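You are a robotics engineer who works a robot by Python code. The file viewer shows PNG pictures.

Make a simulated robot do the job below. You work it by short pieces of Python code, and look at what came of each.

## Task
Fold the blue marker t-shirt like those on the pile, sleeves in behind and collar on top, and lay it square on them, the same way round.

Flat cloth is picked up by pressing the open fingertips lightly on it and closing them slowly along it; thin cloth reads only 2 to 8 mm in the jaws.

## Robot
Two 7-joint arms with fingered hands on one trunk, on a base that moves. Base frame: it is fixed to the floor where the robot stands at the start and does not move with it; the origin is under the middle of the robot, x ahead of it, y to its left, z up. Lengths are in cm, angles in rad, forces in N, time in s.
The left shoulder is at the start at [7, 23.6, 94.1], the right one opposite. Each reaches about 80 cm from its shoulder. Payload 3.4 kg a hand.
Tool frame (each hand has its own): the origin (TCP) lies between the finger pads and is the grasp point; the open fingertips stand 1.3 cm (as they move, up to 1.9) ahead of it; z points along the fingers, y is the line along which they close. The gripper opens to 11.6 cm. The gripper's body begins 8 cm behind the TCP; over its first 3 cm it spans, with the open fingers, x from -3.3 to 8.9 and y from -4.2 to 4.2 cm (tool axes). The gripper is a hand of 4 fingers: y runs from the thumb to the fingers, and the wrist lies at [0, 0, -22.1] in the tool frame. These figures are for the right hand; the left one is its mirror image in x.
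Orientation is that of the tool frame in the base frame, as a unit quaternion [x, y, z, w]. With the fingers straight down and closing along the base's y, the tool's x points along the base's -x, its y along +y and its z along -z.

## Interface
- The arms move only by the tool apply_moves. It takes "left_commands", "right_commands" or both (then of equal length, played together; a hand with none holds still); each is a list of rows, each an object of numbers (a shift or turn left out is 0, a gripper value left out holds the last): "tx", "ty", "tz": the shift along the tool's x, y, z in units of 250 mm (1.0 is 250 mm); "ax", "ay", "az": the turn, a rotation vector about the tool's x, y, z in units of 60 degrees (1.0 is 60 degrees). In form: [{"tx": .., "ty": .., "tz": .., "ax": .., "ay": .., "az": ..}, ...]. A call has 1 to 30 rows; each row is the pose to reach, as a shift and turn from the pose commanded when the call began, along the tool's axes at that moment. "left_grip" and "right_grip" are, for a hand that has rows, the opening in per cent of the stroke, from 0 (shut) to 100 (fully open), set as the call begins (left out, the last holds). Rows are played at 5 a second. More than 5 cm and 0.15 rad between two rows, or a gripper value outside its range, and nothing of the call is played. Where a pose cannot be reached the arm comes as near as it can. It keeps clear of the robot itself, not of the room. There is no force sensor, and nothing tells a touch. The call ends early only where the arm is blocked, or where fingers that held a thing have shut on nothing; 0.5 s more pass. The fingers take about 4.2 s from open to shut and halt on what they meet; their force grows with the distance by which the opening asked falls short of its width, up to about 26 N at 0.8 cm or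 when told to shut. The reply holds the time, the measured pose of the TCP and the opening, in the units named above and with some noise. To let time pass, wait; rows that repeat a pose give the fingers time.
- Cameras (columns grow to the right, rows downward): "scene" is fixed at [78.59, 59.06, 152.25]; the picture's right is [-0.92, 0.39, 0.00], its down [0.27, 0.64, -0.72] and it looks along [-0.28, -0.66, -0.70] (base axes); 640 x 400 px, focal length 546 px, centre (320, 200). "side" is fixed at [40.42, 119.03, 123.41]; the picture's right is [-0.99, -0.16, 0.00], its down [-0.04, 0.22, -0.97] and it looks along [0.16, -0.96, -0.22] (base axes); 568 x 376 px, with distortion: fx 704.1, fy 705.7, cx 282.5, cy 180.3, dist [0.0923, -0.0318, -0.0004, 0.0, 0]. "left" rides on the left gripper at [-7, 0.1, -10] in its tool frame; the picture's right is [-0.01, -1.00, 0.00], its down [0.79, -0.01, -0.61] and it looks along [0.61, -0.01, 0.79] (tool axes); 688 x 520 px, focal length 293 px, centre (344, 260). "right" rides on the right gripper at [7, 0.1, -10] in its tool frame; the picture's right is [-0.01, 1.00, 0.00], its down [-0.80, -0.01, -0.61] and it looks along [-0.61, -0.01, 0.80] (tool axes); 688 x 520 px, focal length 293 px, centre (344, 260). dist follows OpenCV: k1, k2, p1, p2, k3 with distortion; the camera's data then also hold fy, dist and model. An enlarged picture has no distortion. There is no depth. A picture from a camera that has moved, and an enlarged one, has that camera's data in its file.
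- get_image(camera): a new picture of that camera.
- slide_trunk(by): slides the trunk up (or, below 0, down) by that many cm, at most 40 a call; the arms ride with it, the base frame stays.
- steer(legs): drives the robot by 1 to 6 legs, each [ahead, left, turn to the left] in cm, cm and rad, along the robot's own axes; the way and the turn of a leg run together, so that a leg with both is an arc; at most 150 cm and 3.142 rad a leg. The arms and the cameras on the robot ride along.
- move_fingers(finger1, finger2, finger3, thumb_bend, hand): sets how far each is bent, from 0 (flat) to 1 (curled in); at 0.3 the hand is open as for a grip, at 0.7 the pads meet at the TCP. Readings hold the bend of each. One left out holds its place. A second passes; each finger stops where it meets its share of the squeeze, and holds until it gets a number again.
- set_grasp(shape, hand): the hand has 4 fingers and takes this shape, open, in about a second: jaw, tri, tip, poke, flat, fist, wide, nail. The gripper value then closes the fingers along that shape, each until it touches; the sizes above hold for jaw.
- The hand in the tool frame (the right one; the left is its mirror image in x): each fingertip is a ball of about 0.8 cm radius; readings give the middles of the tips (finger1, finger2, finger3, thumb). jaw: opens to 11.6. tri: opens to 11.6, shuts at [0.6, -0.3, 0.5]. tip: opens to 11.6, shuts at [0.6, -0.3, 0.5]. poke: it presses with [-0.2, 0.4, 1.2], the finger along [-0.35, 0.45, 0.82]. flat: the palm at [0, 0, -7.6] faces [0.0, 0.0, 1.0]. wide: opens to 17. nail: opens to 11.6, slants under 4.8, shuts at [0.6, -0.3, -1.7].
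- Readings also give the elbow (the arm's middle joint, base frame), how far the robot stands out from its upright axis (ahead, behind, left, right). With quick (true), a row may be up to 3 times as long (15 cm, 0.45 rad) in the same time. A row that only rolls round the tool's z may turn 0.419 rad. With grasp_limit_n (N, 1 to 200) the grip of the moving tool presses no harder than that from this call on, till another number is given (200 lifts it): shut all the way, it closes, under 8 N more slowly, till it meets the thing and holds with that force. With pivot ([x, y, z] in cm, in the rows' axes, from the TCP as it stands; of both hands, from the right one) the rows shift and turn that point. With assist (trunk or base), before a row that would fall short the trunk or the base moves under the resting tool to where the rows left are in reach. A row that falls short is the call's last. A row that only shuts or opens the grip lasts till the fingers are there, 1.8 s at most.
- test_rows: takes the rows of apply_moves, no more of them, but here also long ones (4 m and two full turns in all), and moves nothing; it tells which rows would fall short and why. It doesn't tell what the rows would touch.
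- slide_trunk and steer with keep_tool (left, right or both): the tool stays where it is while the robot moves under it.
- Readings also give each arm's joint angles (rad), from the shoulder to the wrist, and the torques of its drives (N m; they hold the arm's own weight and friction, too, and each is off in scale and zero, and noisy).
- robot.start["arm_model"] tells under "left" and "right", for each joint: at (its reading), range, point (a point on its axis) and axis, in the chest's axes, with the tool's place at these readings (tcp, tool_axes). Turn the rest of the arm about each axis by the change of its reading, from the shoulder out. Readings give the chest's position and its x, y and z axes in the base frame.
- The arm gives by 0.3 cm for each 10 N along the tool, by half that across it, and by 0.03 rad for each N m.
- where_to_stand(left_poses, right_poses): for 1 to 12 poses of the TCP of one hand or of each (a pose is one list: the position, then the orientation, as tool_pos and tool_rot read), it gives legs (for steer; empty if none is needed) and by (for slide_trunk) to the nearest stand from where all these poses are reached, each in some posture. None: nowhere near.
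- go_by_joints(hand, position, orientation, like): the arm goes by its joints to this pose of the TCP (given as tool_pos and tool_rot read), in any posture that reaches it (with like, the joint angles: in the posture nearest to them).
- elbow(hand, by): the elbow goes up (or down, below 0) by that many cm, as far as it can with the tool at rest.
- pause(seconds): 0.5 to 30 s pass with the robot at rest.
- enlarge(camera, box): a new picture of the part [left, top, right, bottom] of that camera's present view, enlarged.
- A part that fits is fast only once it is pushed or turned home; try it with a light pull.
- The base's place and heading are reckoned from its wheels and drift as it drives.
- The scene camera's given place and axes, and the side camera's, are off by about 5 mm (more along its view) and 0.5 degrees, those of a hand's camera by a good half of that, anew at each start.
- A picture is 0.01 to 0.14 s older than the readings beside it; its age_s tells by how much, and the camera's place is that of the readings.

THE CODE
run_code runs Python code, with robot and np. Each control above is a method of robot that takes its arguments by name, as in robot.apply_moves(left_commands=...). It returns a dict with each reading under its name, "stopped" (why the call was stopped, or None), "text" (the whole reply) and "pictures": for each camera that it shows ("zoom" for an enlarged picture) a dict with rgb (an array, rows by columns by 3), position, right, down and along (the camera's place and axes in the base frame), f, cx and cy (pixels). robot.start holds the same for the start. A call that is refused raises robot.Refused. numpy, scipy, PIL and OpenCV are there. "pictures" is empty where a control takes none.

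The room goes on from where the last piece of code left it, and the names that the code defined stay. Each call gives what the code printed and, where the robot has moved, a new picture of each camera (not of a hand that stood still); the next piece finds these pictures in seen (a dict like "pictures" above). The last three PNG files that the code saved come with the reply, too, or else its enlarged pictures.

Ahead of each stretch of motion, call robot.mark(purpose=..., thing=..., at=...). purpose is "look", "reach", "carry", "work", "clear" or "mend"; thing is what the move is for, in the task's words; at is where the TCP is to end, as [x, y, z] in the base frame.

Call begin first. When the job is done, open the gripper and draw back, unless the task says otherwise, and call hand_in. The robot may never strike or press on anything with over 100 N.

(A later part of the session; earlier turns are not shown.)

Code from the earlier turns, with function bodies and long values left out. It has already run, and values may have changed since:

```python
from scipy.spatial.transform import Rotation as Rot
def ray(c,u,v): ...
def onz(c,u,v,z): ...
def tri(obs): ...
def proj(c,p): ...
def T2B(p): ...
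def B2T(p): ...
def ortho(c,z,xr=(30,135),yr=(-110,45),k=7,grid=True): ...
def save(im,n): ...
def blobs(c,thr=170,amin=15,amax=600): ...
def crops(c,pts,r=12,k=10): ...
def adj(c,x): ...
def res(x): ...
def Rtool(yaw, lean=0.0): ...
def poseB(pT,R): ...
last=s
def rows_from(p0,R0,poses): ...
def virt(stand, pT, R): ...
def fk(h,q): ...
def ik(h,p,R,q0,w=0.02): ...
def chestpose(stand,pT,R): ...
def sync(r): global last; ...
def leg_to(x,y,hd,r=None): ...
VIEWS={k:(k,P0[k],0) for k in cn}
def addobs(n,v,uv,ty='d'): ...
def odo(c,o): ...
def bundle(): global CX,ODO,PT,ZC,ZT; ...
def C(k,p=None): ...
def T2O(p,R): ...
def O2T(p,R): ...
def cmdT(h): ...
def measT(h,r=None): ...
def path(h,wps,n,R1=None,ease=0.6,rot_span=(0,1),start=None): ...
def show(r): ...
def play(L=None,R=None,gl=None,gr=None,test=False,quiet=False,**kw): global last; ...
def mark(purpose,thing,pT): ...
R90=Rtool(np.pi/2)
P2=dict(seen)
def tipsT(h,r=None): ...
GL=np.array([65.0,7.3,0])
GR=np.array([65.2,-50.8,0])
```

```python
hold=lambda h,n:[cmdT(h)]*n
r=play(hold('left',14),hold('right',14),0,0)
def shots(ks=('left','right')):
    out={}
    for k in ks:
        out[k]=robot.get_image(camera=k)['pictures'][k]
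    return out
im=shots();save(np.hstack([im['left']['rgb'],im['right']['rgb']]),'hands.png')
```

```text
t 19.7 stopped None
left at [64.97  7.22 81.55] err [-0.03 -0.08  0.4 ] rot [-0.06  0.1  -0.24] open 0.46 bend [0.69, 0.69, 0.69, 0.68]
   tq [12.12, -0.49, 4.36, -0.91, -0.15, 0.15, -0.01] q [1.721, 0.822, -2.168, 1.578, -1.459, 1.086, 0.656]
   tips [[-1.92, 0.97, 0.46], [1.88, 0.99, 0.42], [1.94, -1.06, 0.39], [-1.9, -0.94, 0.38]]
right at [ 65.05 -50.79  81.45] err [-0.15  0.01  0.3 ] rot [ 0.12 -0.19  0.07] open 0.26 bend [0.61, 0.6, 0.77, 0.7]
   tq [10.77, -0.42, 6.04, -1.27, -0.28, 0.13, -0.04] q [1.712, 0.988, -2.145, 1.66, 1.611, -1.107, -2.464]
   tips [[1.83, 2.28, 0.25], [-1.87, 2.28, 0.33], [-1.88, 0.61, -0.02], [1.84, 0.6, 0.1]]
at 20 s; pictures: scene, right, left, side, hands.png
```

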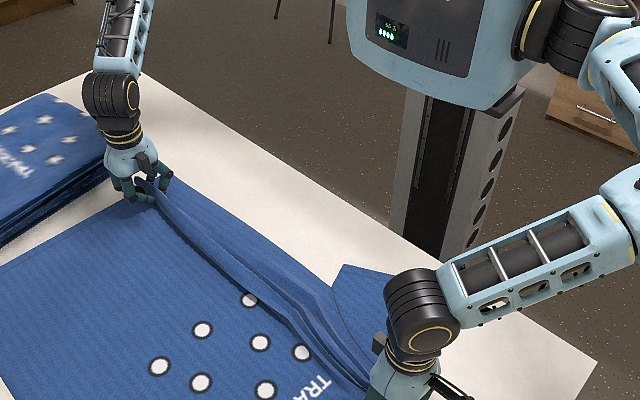

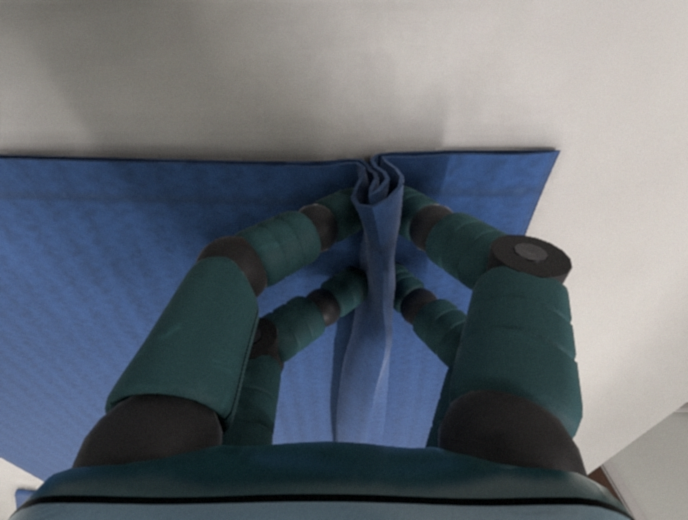

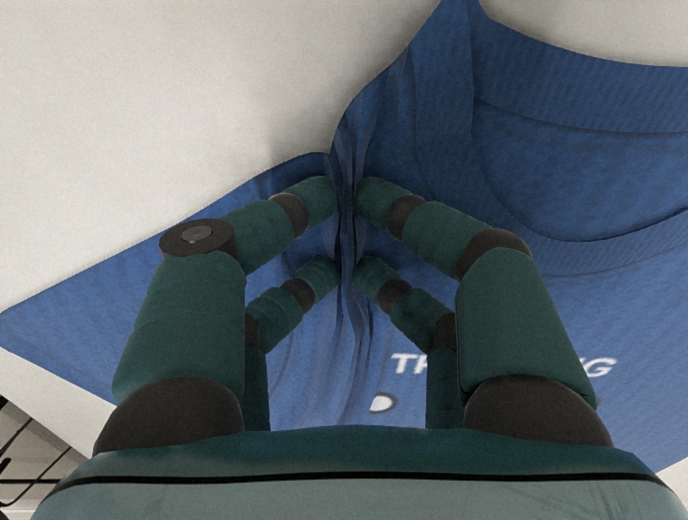

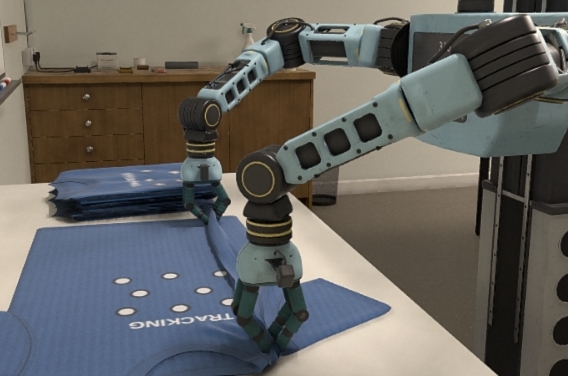

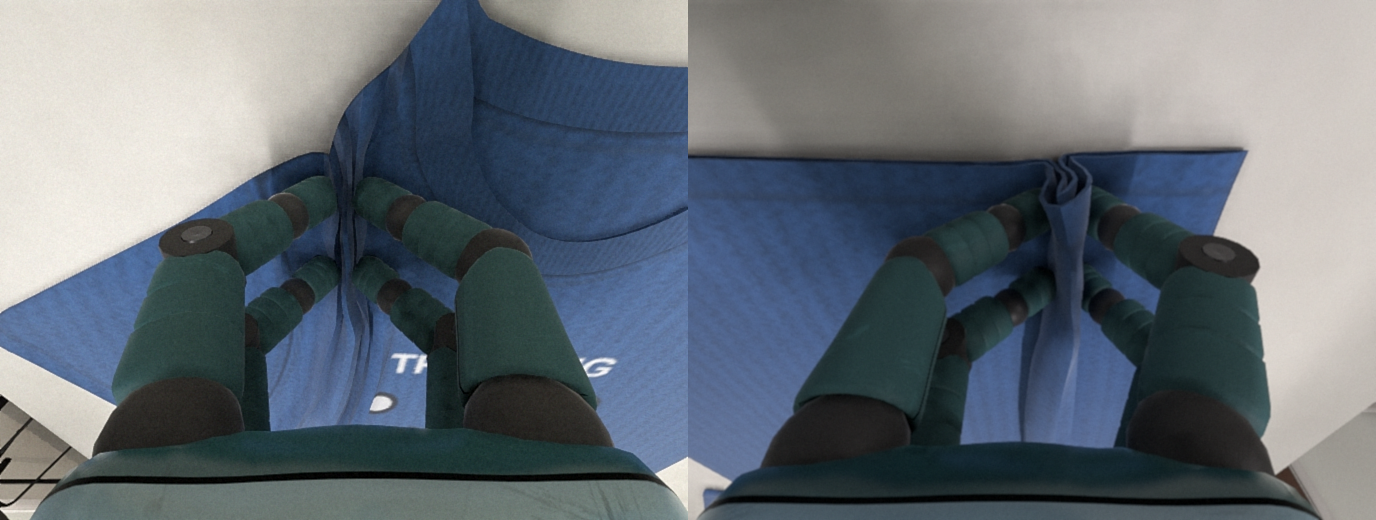

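```python
L=path('left',[(65.6,7.4,90),(71.5,7.5,103.5)],16,R90);R=path('right',[(66.2,-50.9,90),(73.0,-51.0,103.5)],16,R90)
if play(L,R,test=True):
    mark('work','blue marker t-shirt, fold the near side and sleeve under',(50.5,7.5,82.3))
    r=play(L,R)
```

```text
['every row is in reach']
t 24.3 stopped None
left at [ 71.51   7.42 103.65] err [ 0.01 -0.08  0.15] rot [ 0.16 -0.03 -0.08] open 0.46 bend [0.69, 0.69, 0.69, 0.68]
   tq [16.82, -0.96, 5.87, -2.48, -0.22, 0.26, -0.02] q [2.023, 0.681, -1.991, 1.25, -1.208, 1.566, 0.454]
   tips [[-1.92, 0.97, 0.46], [1.88, 0.99, 0.42], [1.94, -1.06, 0.39], [-1.9, -0.94, 0.38]]
right at [ 72.84 -51.1  103.6 ] err [-0.16 -0.1   0.1 ] rot [ 0.03 -0.25  0.07] open 0.26 bend [0.61, 0.6, 0.77, 0.7]
   tq [14.47, -1.03, 6.81, -2.41, -0.3, -0.01, -0.02] q [2.011, 0.806, -1.955, 1.276, 1.869, -1.597, -2.69]
   tips [[1.83, 2.28, 0.25], [-1.87, 2.28, 0.33], [-1.88, 0.61, -0.02], [1.84, 0.6, 0.1]]
at 24 s; pictures: scene, right, left, side
```

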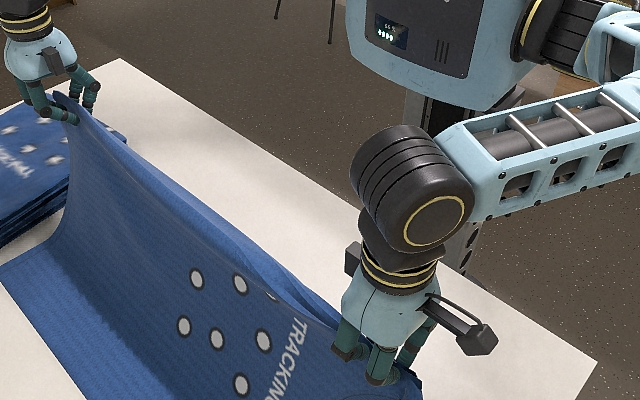

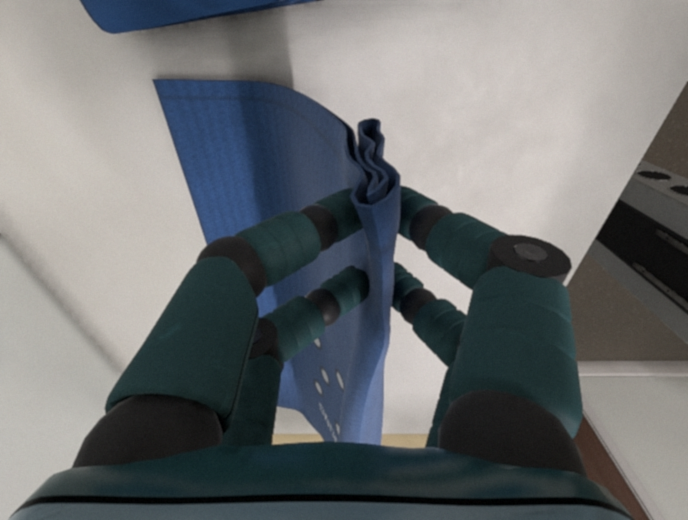

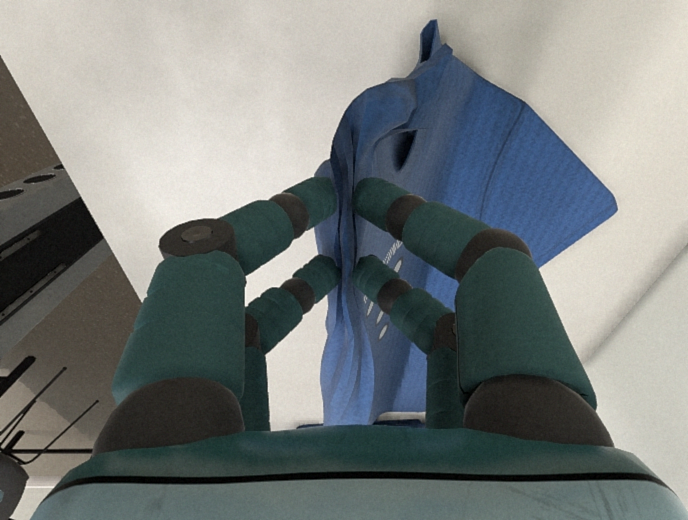

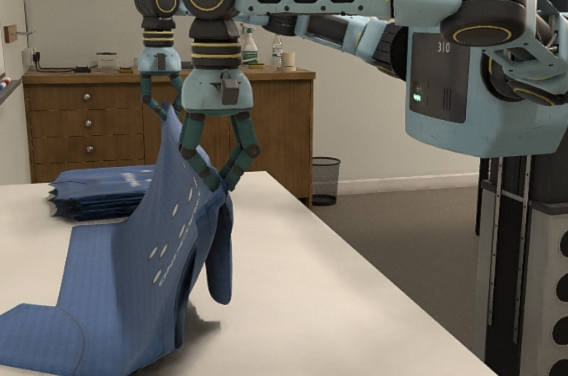

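```python
z=robot.enlarge(camera='side',box=[90,160,330,376])['pictures']['zoom']
def onY(c,u,v,Y):
    o,d=ray(c,u,v);o=B2T(o);d=B2T(d);return o+d*(Y-o[1])/d[1]
print('sleeve tip',onY(C('side'),222,304,-1.5),'shadow',B2T(onz(C('side'),208,326,ZT)))
print('hem far',B2T(onz(C('right'),153,79,80.4)),'far sleeve tip',B2T(onz(C('left'),618,211,80.4)),'far sh',B2T(onz(C('left'),527,103,80.4)))
```

```text
sleeve tip [69.74 -1.5  83.03] shadow [71.9  -0.93 80.19]
hem far [ 91.33 -54.69  80.4 ] far sleeve tip [106.48  -3.09  80.4 ] far sh [90.21  9.03 80.4 ]
at 24 s; pictures: 044_zoom.png
```

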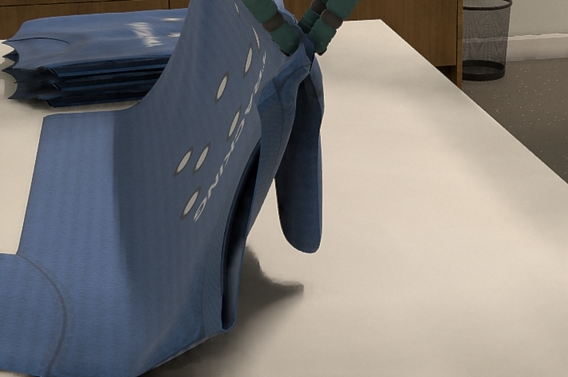

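```python
dR=np.array([1.5,0,0])
def pair(w,n,yl=7.5,yr=-51.0,**k):
    return path('left',[(x,yl,z) for x,z in w],n,R90,**k),path('right',[np.array((x,yr,z))+dR for x,z in w],n,R90,**k)
L,R=pair([(70.4,101.0),(65,97.5),(60.5,92.5)],12,ease=0.4)
L2,R2=pair([(47,82.3)],1)
if play(L+L2,R+R2,test=True): r=play(L,R)
```

```text
['every row is in reach']
t 27.8 stopped None
left at [60.45  7.44 92.63] err [-0.05 -0.06  0.13] rot [ 0.16 -0.03 -0.08] open 0.46 bend [0.69, 0.69, 0.69, 0.68]
   tq [12.81, -1.9, 6.43, -1.55, -0.16, 0.28, -0.05] q [2.005, 1.04, -2.128, 1.897, -1.424, 1.339, 0.74]
   tips [[-1.92, 0.97, 0.46], [1.88, 0.99, 0.42], [1.94, -1.06, 0.39], [-1.9, -0.94, 0.38]]
right at [ 61.86 -51.06  92.6 ] err [-0.14 -0.06  0.1 ] rot [ 0.09 -0.35  0.07] open 0.26 bend [0.61, 0.6, 0.77, 0.7]
   tq [10.38, -2.13, 7.54, -1.62, -0.21, -0.11, -0.04] q [1.967, 1.182, -2.072, 1.908, 1.665, -1.393, -2.424]
   tips [[1.83, 2.28, 0.25], [-1.87, 2.28, 0.33], [-1.88, 0.61, -0.02], [1.84, 0.6, 0.1]]
at 28 s; pictures: scene, right, left, side
```

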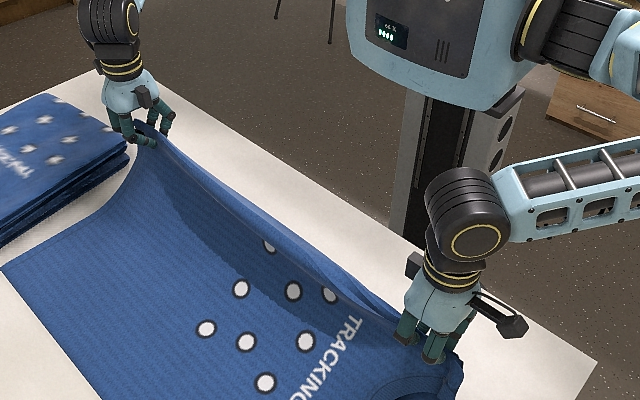

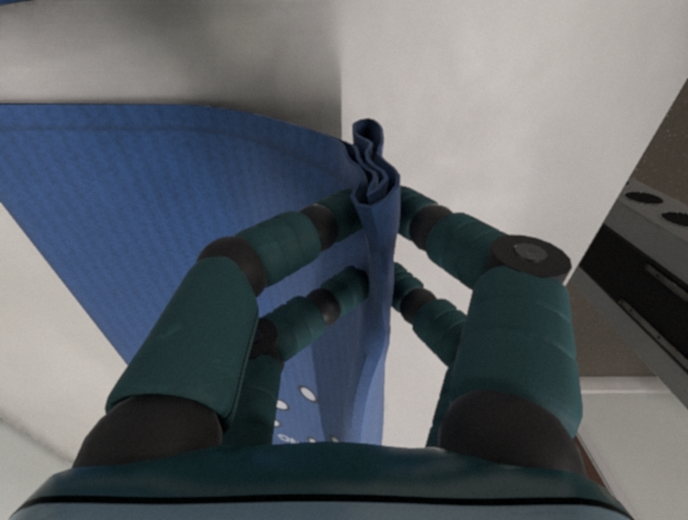

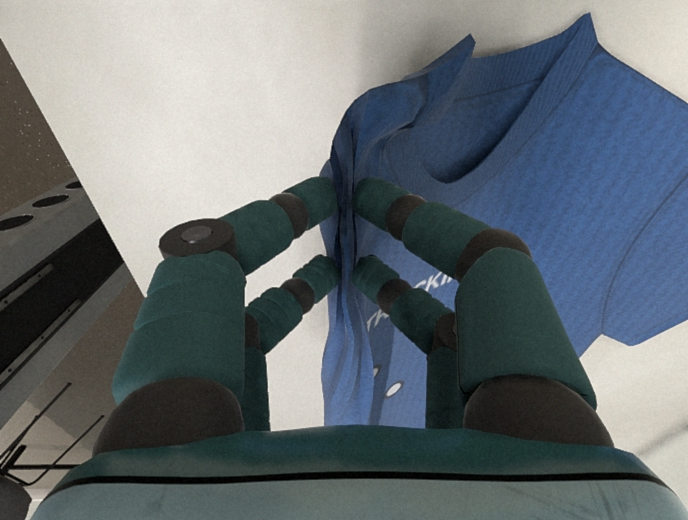

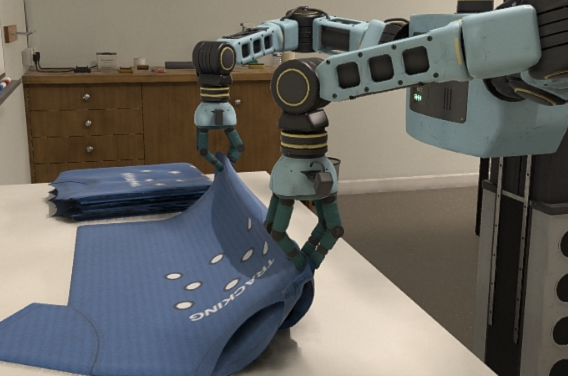

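```python
L,R=pair([(57.3,88.3),(52,84.3),(47,82.4)],13,ease=0.6)
r=play(L,R)
z=robot.enlarge(camera='side',box=[150,190,420,376])
```

```text
t 33.6 stopped None
left at [46.95  7.44 82.52] err [-0.05 -0.06  0.12] rot [ 0.12 -0.19 -0.08] open 0.46 bend [0.69, 0.69, 0.69, 0.68]
   tq [7.02, -0.5, 4.93, 1.33, -0.06, 0.34, -0.07] q [1.747, 1.393, -2.199, 2.353, -1.887, 1.232, 0.967]
   tips [[-1.92, 0.97, 0.46], [1.88, 0.99, 0.42], [1.94, -1.06, 0.39], [-1.9, -0.94, 0.38]]
right at [ 48.41 -51.02  82.54] err [-0.09 -0.02  0.14] rot [ 0.19 -0.29  0.07] open 0.26 bend [0.61, 0.6, 0.77, 0.7]
   tq [4.57, -0.61, 5.6, 1.79, -0.14, -0.19, -0.07] q [1.785, 1.536, -2.232, 2.356, 1.246, -1.248, -2.236]
   tips [[1.83, 2.28, 0.25], [-1.87, 2.28, 0.33], [-1.88, 0.61, -0.02], [1.84, 0.6, 0.1]]
at 34 s; pictures: scene, right, left, side, 049_zoom.png
```

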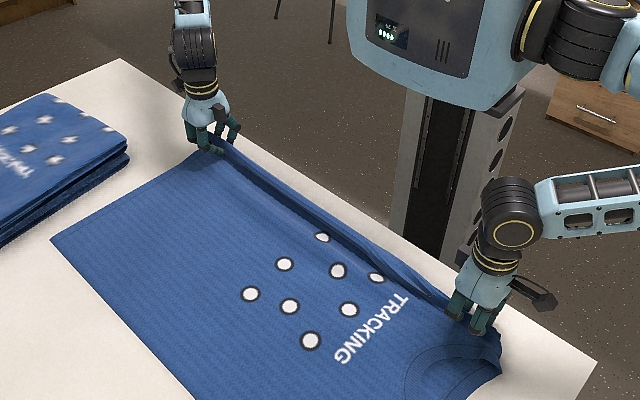

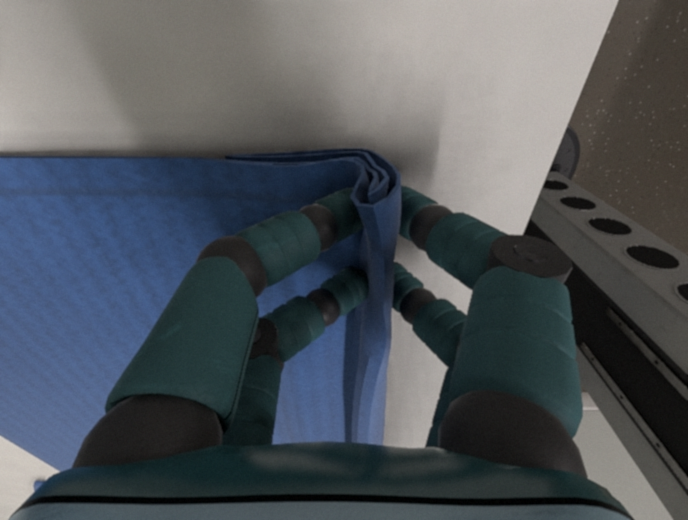

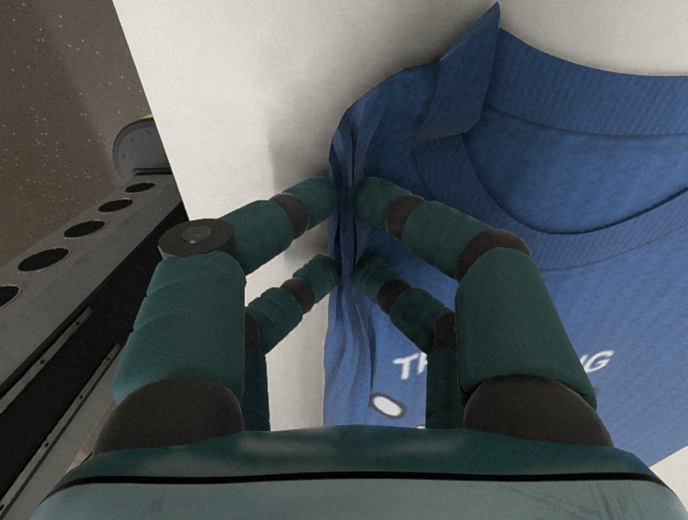

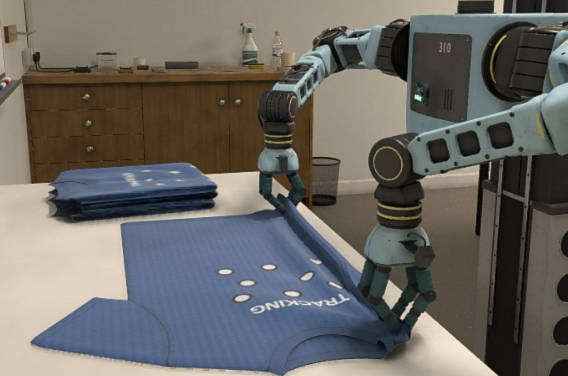

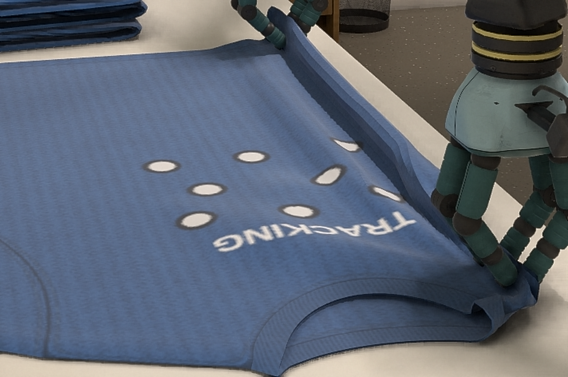

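```python
def release_rows(h,sgn,dx,n=12,lean=0.17,up=0.9):
    p0,R0=cmdT(h);out=[]
    for i in range(1,n+1):
        u=i/n
        out.append((p0+[sgn*dx*u,0,up*u*u],Rot.from_euler('y',-sgn*lean*u).as_matrix()@R0))
    return out
L=release_rows('left',-1,4.3);R=release_rows('right',-1,5.8)
for rows in (L,R):
    p,Rm=rows[-1]
    for dx,dz in ((0.8,0.4),(1.4,1.2),(1.7,2.6),(1.7,4.0)): rows.append((p+[-dx,0,dz],Rot.from_euler('y',0.04*dx).as_matrix()@Rm))
if play(L,R,test=True):
    mark('clear','blue marker t-shirt, let go of the near fold',L[-1][0])
    r=play(L,R,60,60)
print(r['chest position'])
```

```text
['every row is in reach']
t 39.2 stopped None
left at [40.95  7.45 87.42] err [-0.05 -0.05  0.12] rot [ 0.   -0.1  -0.07] open 6.93 bend [0.46, 0.46, 0.46, 0.47]
   tq [6.29, -1.64, 5.06, 0.91, 0.17, 0.28, 0.0] q [1.805, 1.482, -2.098, 2.436, -1.595, 1.508, 0.908]
   tips [[-1.87, 4.33, 0.5], [1.93, 4.33, 0.48], [1.88, -4.34, 0.47], [-1.9, -4.3, 0.45]]
right at [ 40.81 -51.07  87.42] err [-0.19 -0.07  0.12] rot [ 0.02 -0.1   0.09] open 7.08 bend [0.46, 0.46, 0.46, 0.45]
   tq [3.33, -1.51, 5.37, 1.23, 0.23, -0.07, -0.01] q [1.801, 1.682, -2.101, 2.494, 1.494, -1.564, -2.281]
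   tips [[1.81, 4.33, 0.47], [-1.89, 4.27, 0.55], [-1.98, -4.27, 0.46], [1.83, -4.33, 0.48]]
[23.3, -13.17, 116.05]
at 39 s; pictures: scene, right, left, side
```

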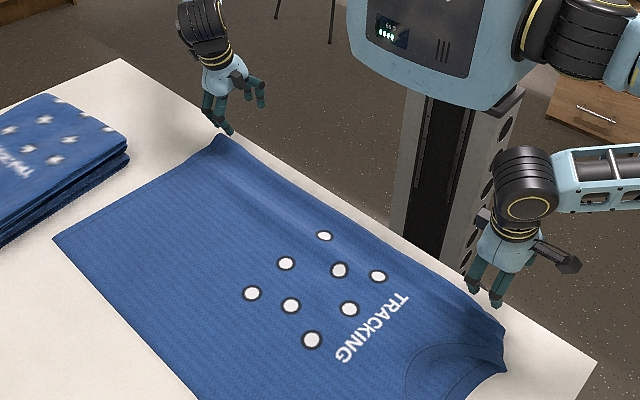

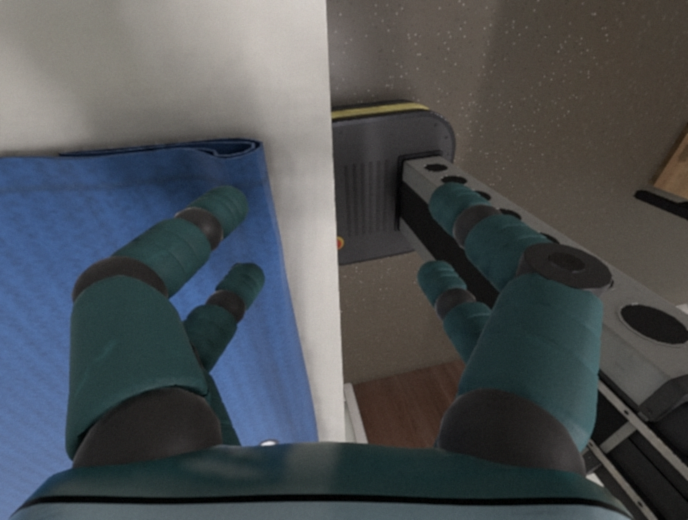

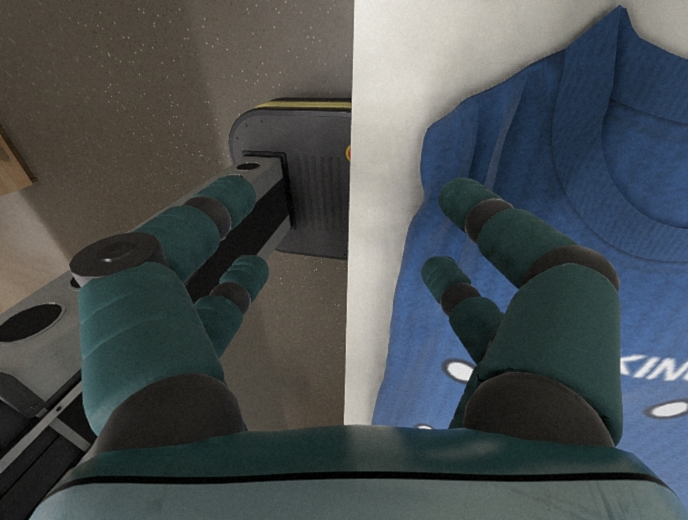

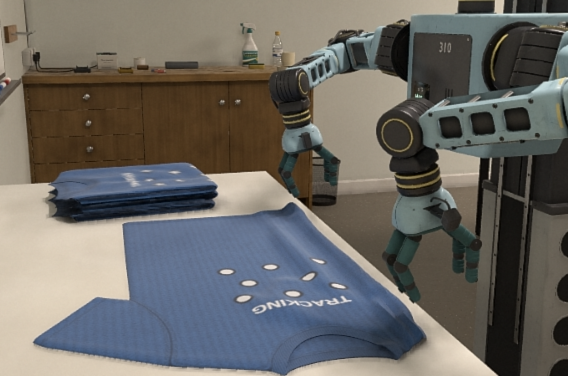

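```python
P3=dict(seen)
save(np.hstack([ortho(C(k),80.7,(35,105),(-62,22),8) for k in ['scene','side']]),'flat.png')
z=robot.enlarge(camera='side',box=[220,190,440,376])['pictures']['zoom'];save(z['rgb'],'z1.png')
z=robot.enlarge(camera='right',box=[40,100,300,220])['pictures']['zoom'];save(z['rgb'],'z2.png')
```

```text
at 39 s; pictures: flat.png, z1.png, z2.png
```

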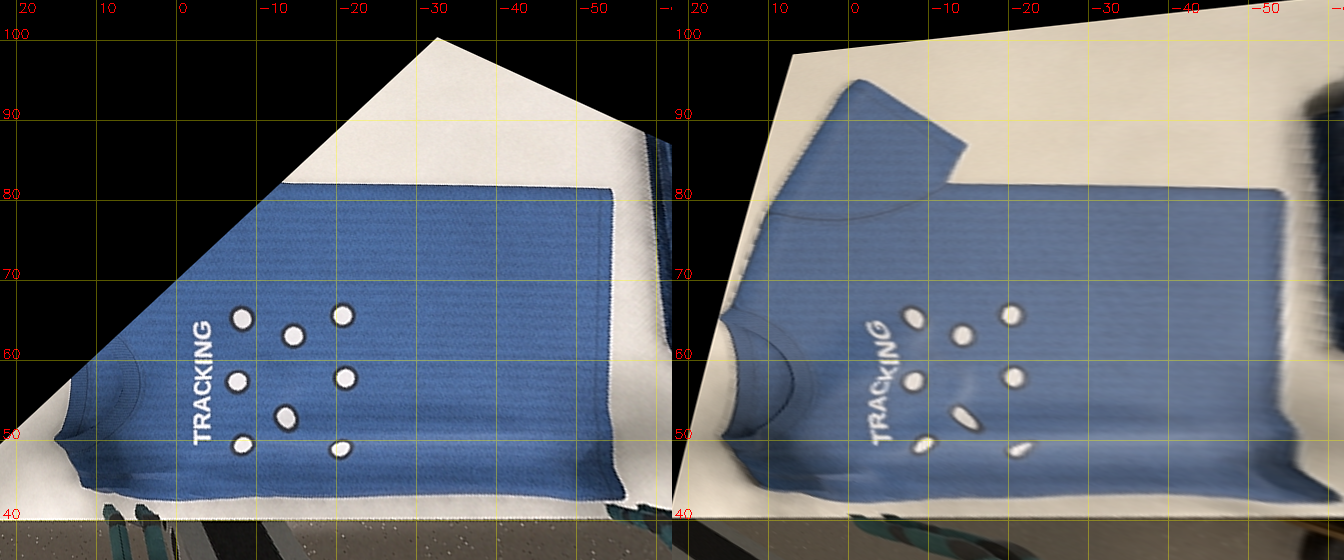

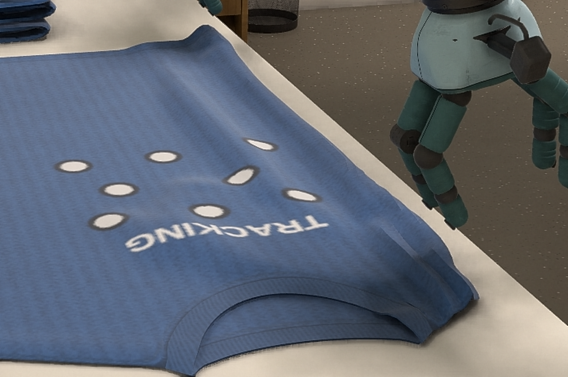

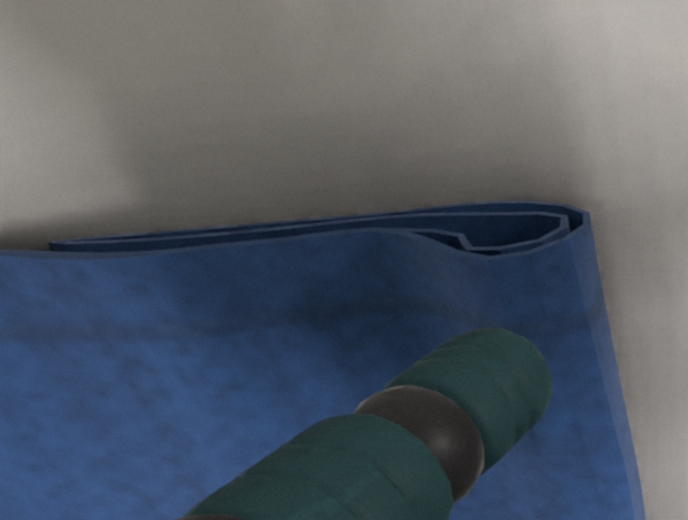

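```python
print('fold edge hem',B2T(onz(C('right'),263,143,81.2)),'flap edge',B2T(onz(C('right'),59,155,80.3)),'fold sh',B2T(onz(C('left'),424,135,81.2)))
GL=np.array([71.7,7.3,0]);GR=np.array([71.1,-50.8,0])
L=path('left',[(50,7.4,88.5),GL+[-4,0,86.5],GL+[0,0,83.2]],14,R90,rot_span=(0,0.6),ease=0.5)+[(GL+[0,0,z],R90) for z in (82.3,81.7,81.35,81.17)]
R=path('right',[(50,-51,88.5),GR+[-4,0,86.5],GR+[0,0,83.2]],14,R90,rot_span=(0,0.6),ease=0.5)+[(GR+[0,0,z],R90) for z in (82.3,81.7,81.35,81.17)]
if play(L,R,test=True):
    mark('reach','blue marker t-shirt, far fold line at shoulder and hem',GL+[0,0,81.5])
    r=play(L,R)
```

```text
fold edge hem [ 43.36 -53.52  81.2 ] flap edge [ 52.76 -53.45  80.3 ] fold sh [43.63 10.36 81.2 ]
['every row is in reach']
t 43.1 stopped None
left at [71.65  7.26 81.5 ] err [-0.05 -0.04  0.33] rot [-0.03 -0.16  0.01] open 6.93 bend [0.46, 0.46, 0.46, 0.47]
   tq [14.41, -0.17, 4.95, -0.73, 0.06, 0.27, -0.05] q [1.531, 0.661, -1.92, 1.196, -1.461, 1.206, 0.482]
   tips [[-1.87, 4.33, 0.5], [1.93, 4.33, 0.48], [1.88, -4.34, 0.47], [-1.9, -4.3, 0.45]]
right at [ 70.95 -50.9   81.56] err [-0.15 -0.1   0.39] rot [ 0.16 -0.03  0.07] open 7.08 bend [0.46, 0.46, 0.46, 0.45]
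   tq [11.82, 0.04, 5.72, -1.43, -0.12, -0.01, 0.01] q [1.585, 0.836, -1.988, 1.344, 1.679, -1.173, -2.621]
   tips [[1.81, 4.33, 0.47], [-1.89, 4.27, 0.55], [-1.98, -4.27, 0.46], [1.83, -4.33, 0.48]]
at 43 s; pictures: scene, right, left, side
```

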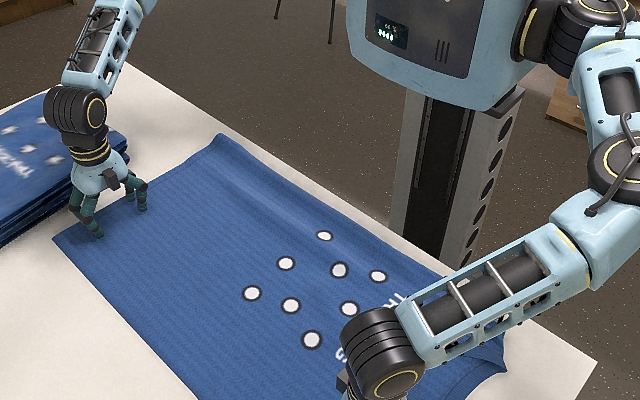

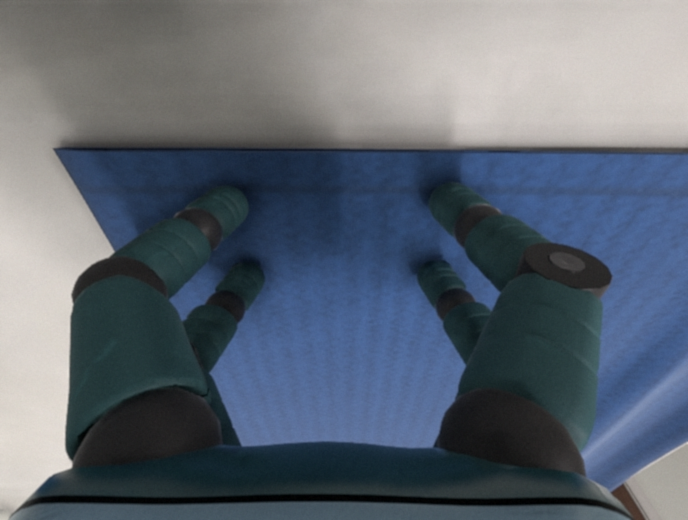

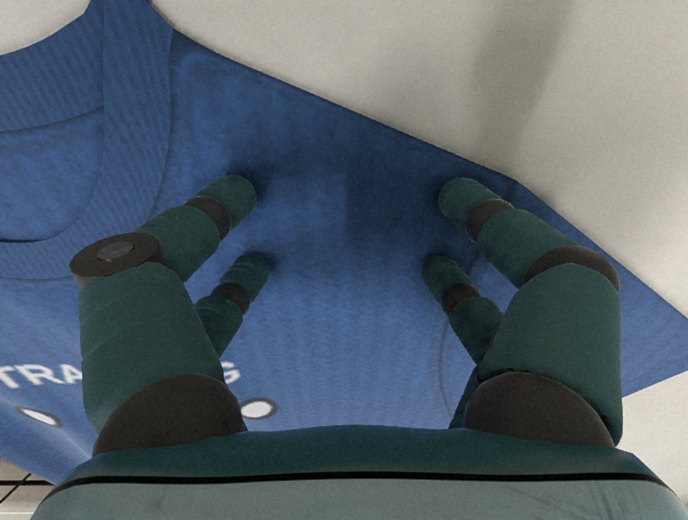

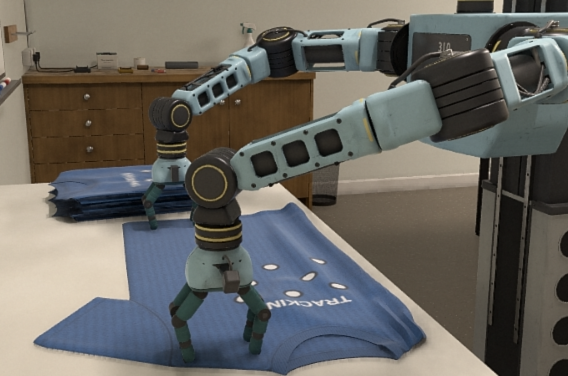

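```python
r=play(hold('left',12),hold('right',12),0,0)
save(np.hstack([ortho(C(k),80.7,(35,105),(-62,22),8) for k in ['scene','side']]),'flat.png')
```

```text
t 49.1 stopped None
left at [71.64  7.21 81.61] err [-0.06 -0.09  0.44] rot [-0.13 -0.22 -0.08] open 0.0 bend [0.61, 0.66, 0.72, 0.7]
   tq [13.57, 0.28, 4.03, -0.66, -0.13, 0.24, 0.01] q [1.531, 0.661, -1.918, 1.19, -1.457, 1.208, 0.476]
   tips [[-1.98, 2.29, 0.34], [1.99, 1.36, 0.54], [1.86, -0.47, 0.54], [-1.89, 0.49, 0.21]]
right at [ 70.95 -50.87  81.65] err [-0.15 -0.07  0.48] rot [ 0.41 -0.01  0.07] open 0.0 bend [0.68, 0.68, 0.7, 0.7]
   tq [10.5, 0.53, 4.31, -1.27, -0.33, 0.08, -0.01] q [1.583, 0.833, -1.984, 1.337, 1.684, -1.175, -2.627]
   tips [[1.93, 1.1, 0.58], [-1.92, 1.1, 0.56], [-1.94, -0.86, 0.5], [1.79, -0.83, 0.42]]
at 49 s; pictures: scene, right, left, side, flat.png
```

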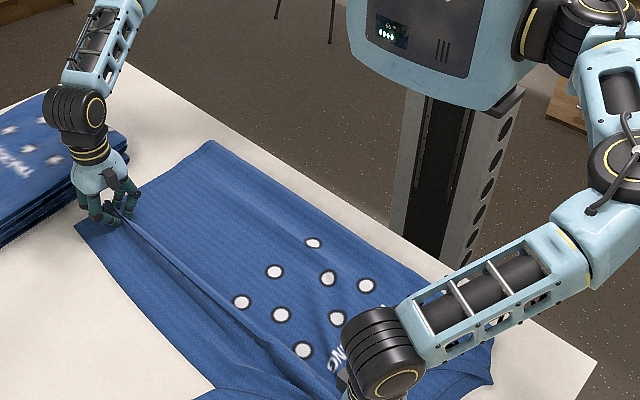

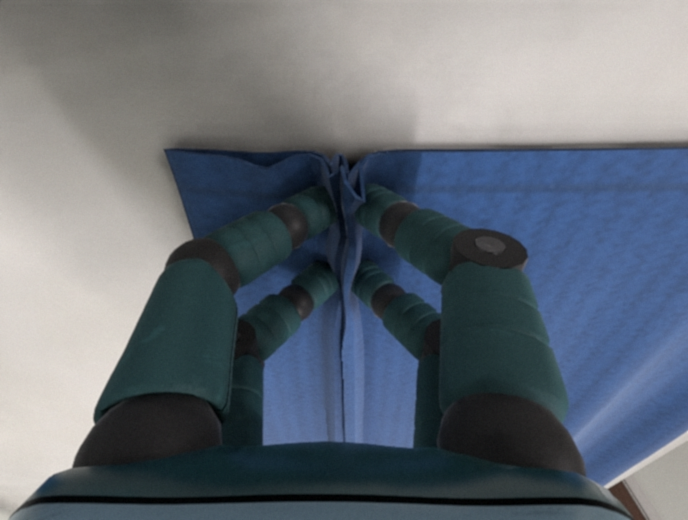

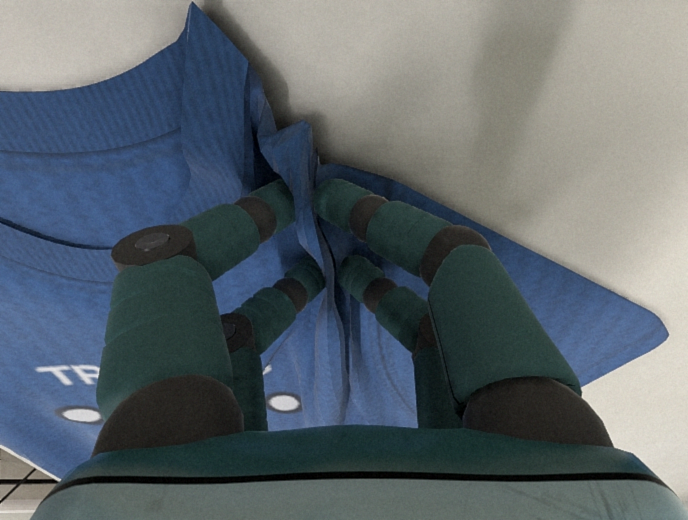

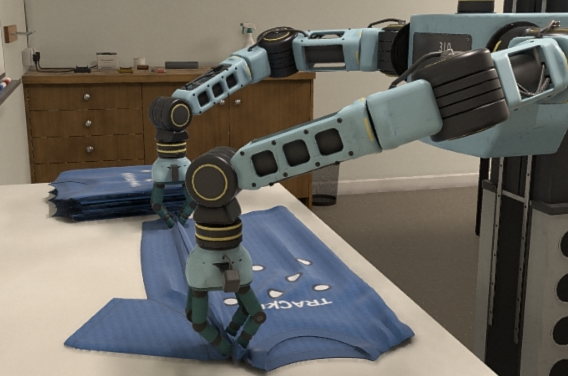

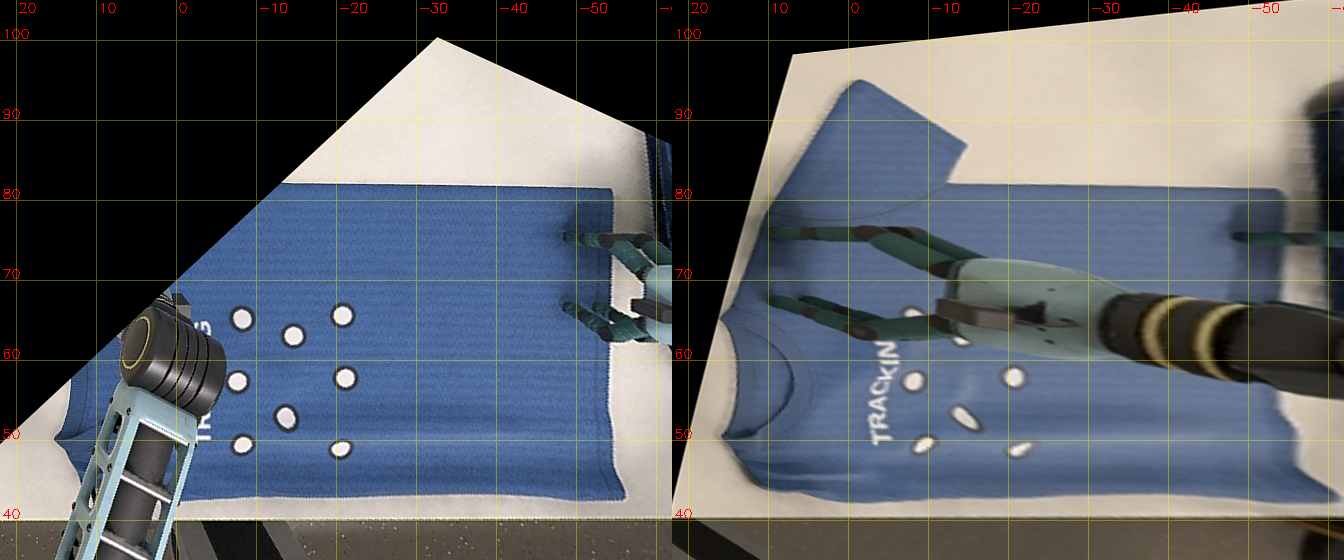

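```python
save(np.hstack([ortho(C(k),80.7,(35,105),(-62,22),8) for k in ['scene','side']]),'flat.png')
z=robot.enlarge(camera='right',box=[250,120,430,255])['pictures']['zoom'];save(z['rgb'],'z1.png')
z=robot.enlarge(camera='left',box=[200,90,440,300])['pictures']['zoom'];save(z['rgb'],'z2.png')
```

```text
at 49 s; pictures: flat.png, z1.png, z2.png
```

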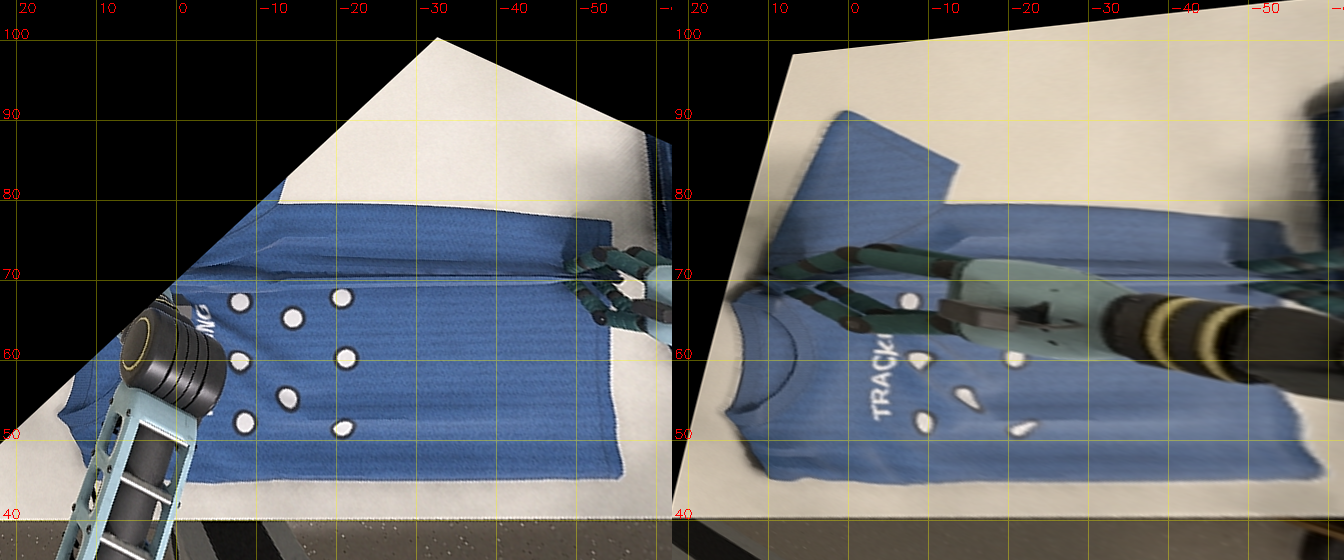

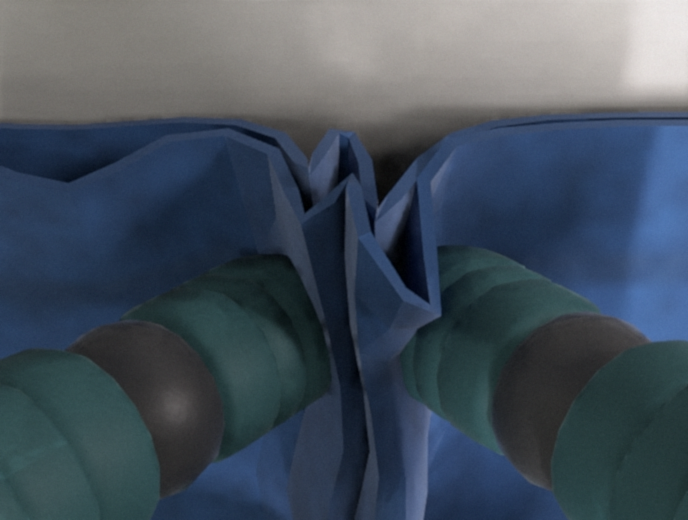

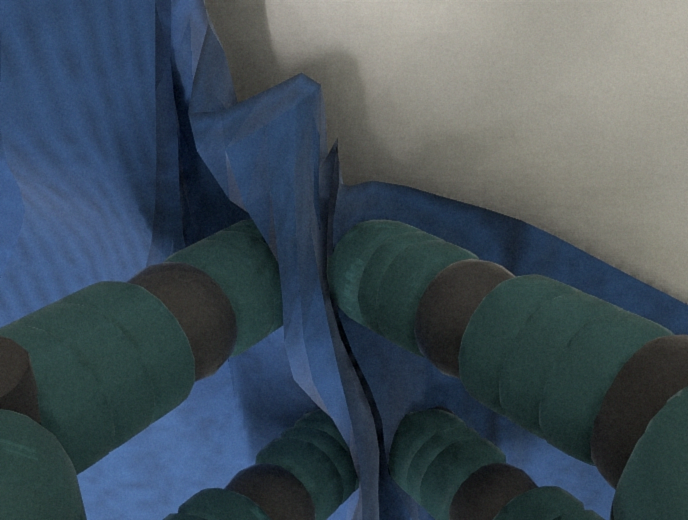

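```python
dR=np.array([-0.8,0,0])
L,R=pair([(70.4,87.5),(65.5,96),(58.5,101.5),(50,103.7)],22,yl=7.4,yr=-50.9,ease=0.7)
if play(L,R,test=True):
    mark('work','blue marker t-shirt, fold the far side and sleeve under',(72.5,7.4,82.5))
    r=play(L,R)
```

```text
['every row is in reach']
t 54.0 stopped None
left at [ 49.92   7.33 103.87] err [-0.08 -0.07  0.17] rot [ 0.03 -0.25  0.01] open 0.0 bend [0.61, 0.66, 0.72, 0.7]
   tq [8.29, -2.38, 5.78, -1.57, -0.07, 0.33, 0.04] q [2.082, 1.356, -1.747, 2.271, -1.283, 1.744, 0.892]
   tips [[-1.98, 2.29, 0.34], [1.99, 1.36, 0.54], [1.84, -0.29, 0.51], [-1.89, 0.49, 0.21]]
right at [ 49.03 -50.98 103.88] err [-0.17 -0.08  0.18] rot [ 0.16 -0.03  0.07] open 0.0 bend [0.68, 0.69, 0.7, 0.7]
   tq [4.92, -3.13, 5.98, -2.51, -0.08, -0.13, -0.02] q [2.087, 1.539, -1.707, 2.353, 1.859, -1.822, -2.257]
   tips [[1.93, 1.1, 0.58], [-1.92, 1.1, 0.56], [-1.94, -0.86, 0.5], [1.79, -0.83, 0.42]]
at 54 s; pictures: scene, right, left, side
```

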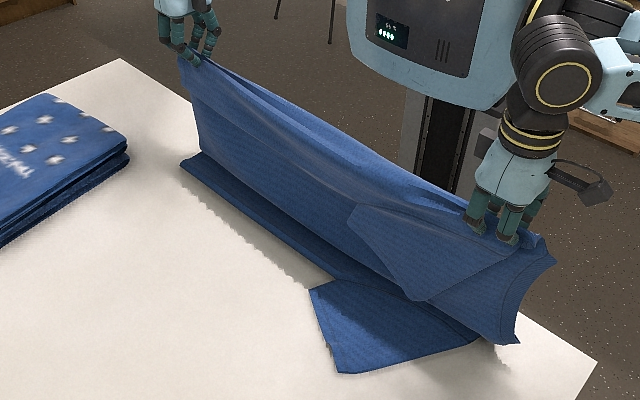

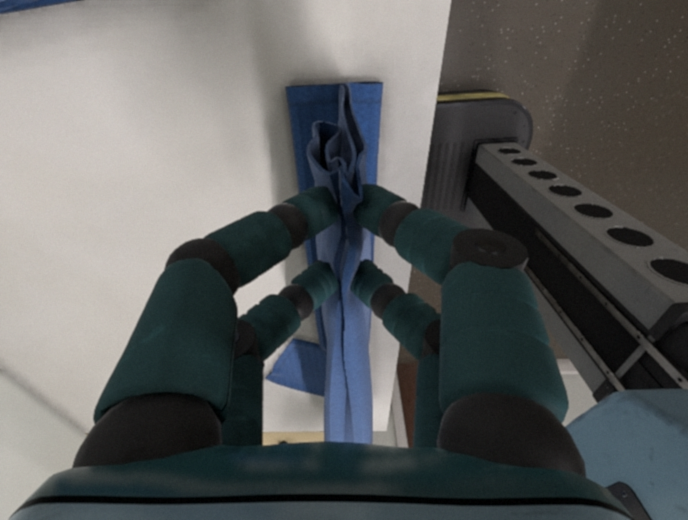

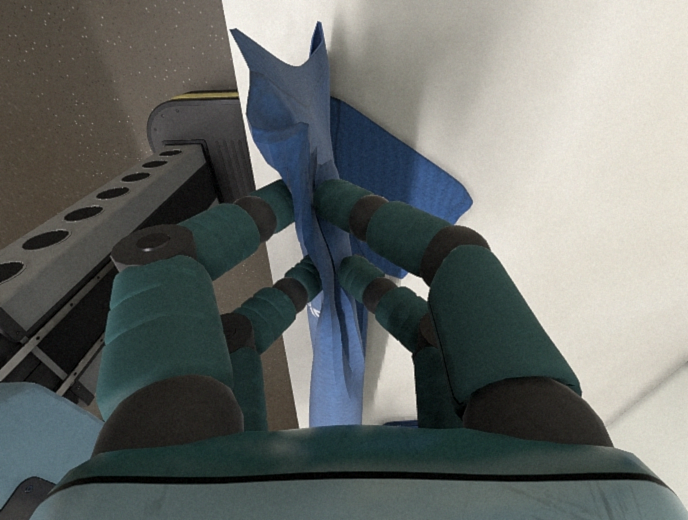

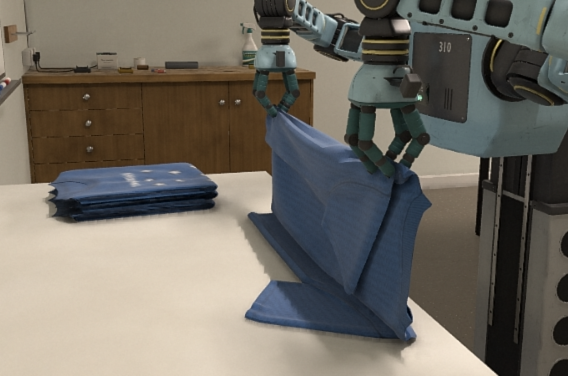

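```python
p,e=tri([(C('scene'),419,301),(C('side'),350,294)]);print('far sleeve tip',B2T(p),e)
print('flap edge hem',B2T(onz(C('right'),286,86,80.4)),'fold',B2T(onz(C('right'),382,83,81.2)))
print('near sleeve tip',B2T(onz(C('scene'),338,373,80.4)),'A',B2T(onz(C('scene'),308,289,80.4)),'pit',B2T(onz(C('scene'),337,279,80.4)))
z=robot.enlarge(camera='side',box=[220,90,460,360])['pictures']['zoom'];save(z['rgb'],'z1.png')
z=robot.enlarge(camera='scene',box=[280,160,580,390])['pictures']['zoom'];save(z['rgb'],'z2.png')
```

```text
far sleeve tip [50.85  0.26 83.37] [0.18, 0.18]
flap edge hem [ 54.61 -53.72  80.4 ] fold [ 45.27 -53.95  81.2 ]
near sleeve tip [66.38 -1.92 80.4 ] A [ 58.87 -14.92  80.4 ] pit [ 54.25 -12.85  80.4 ]
at 55 s; pictures: z1.png, z2.png
```

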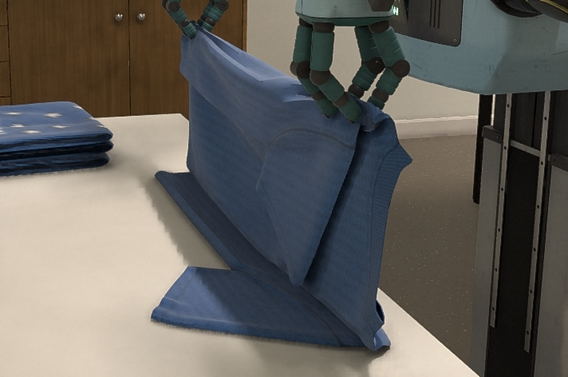

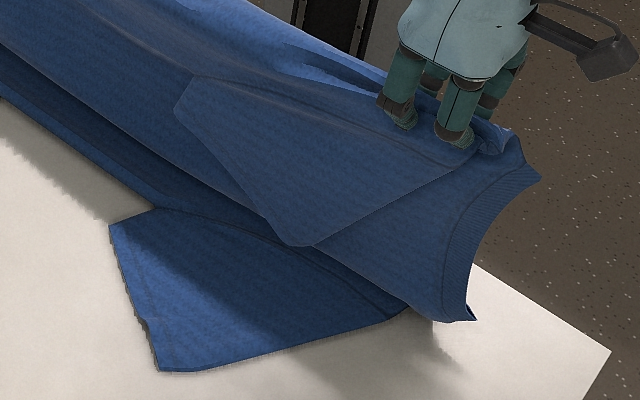

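```python
L,R=pair([(51.0,101.6),(56,98.8),(60.5,93.3)],12,yl=7.4,yr=-50.9,ease=0.4)
if play(L,R,test=True): r=play(L,R)
z=robot.enlarge(camera='side',box=[190,130,450,376])
```

```text
['every row is in reach']
t 58.2 stopped None
left at [60.51  7.32 93.44] err [ 0.01 -0.08  0.14] rot [ 0.06 -0.1   0.01] open 0.0 bend [0.61, 0.66, 0.72, 0.7]
   tq [12.32, -1.05, 6.55, -0.56, -0.19, 0.19, 0.07] q [1.852, 1.08, -1.913, 1.895, -1.478, 1.438, 0.749]
   tips [[-1.98, 2.29, 0.34], [1.99, 1.36, 0.54], [1.84, -0.29, 0.51], [-1.89, 0.49, 0.21]]
right at [ 59.57 -50.99  93.45] err [-0.13 -0.09  0.15] rot [-0.1  -0.06  0.07] open 0.0 bend [0.68, 0.69, 0.7, 0.7]
   tq [8.82, -1.98, 7.87, -1.32, -0.24, -0.02, -0.05] q [1.922, 1.264, -1.974, 2.009, 1.634, -1.464, -2.384]
   tips [[1.93, 1.1, 0.58], [-1.92, 1.1, 0.56], [-1.94, -0.86, 0.5], [1.79, -0.83, 0.42]]
at 58 s; pictures: scene, right, left, side, 070_zoom.png
```

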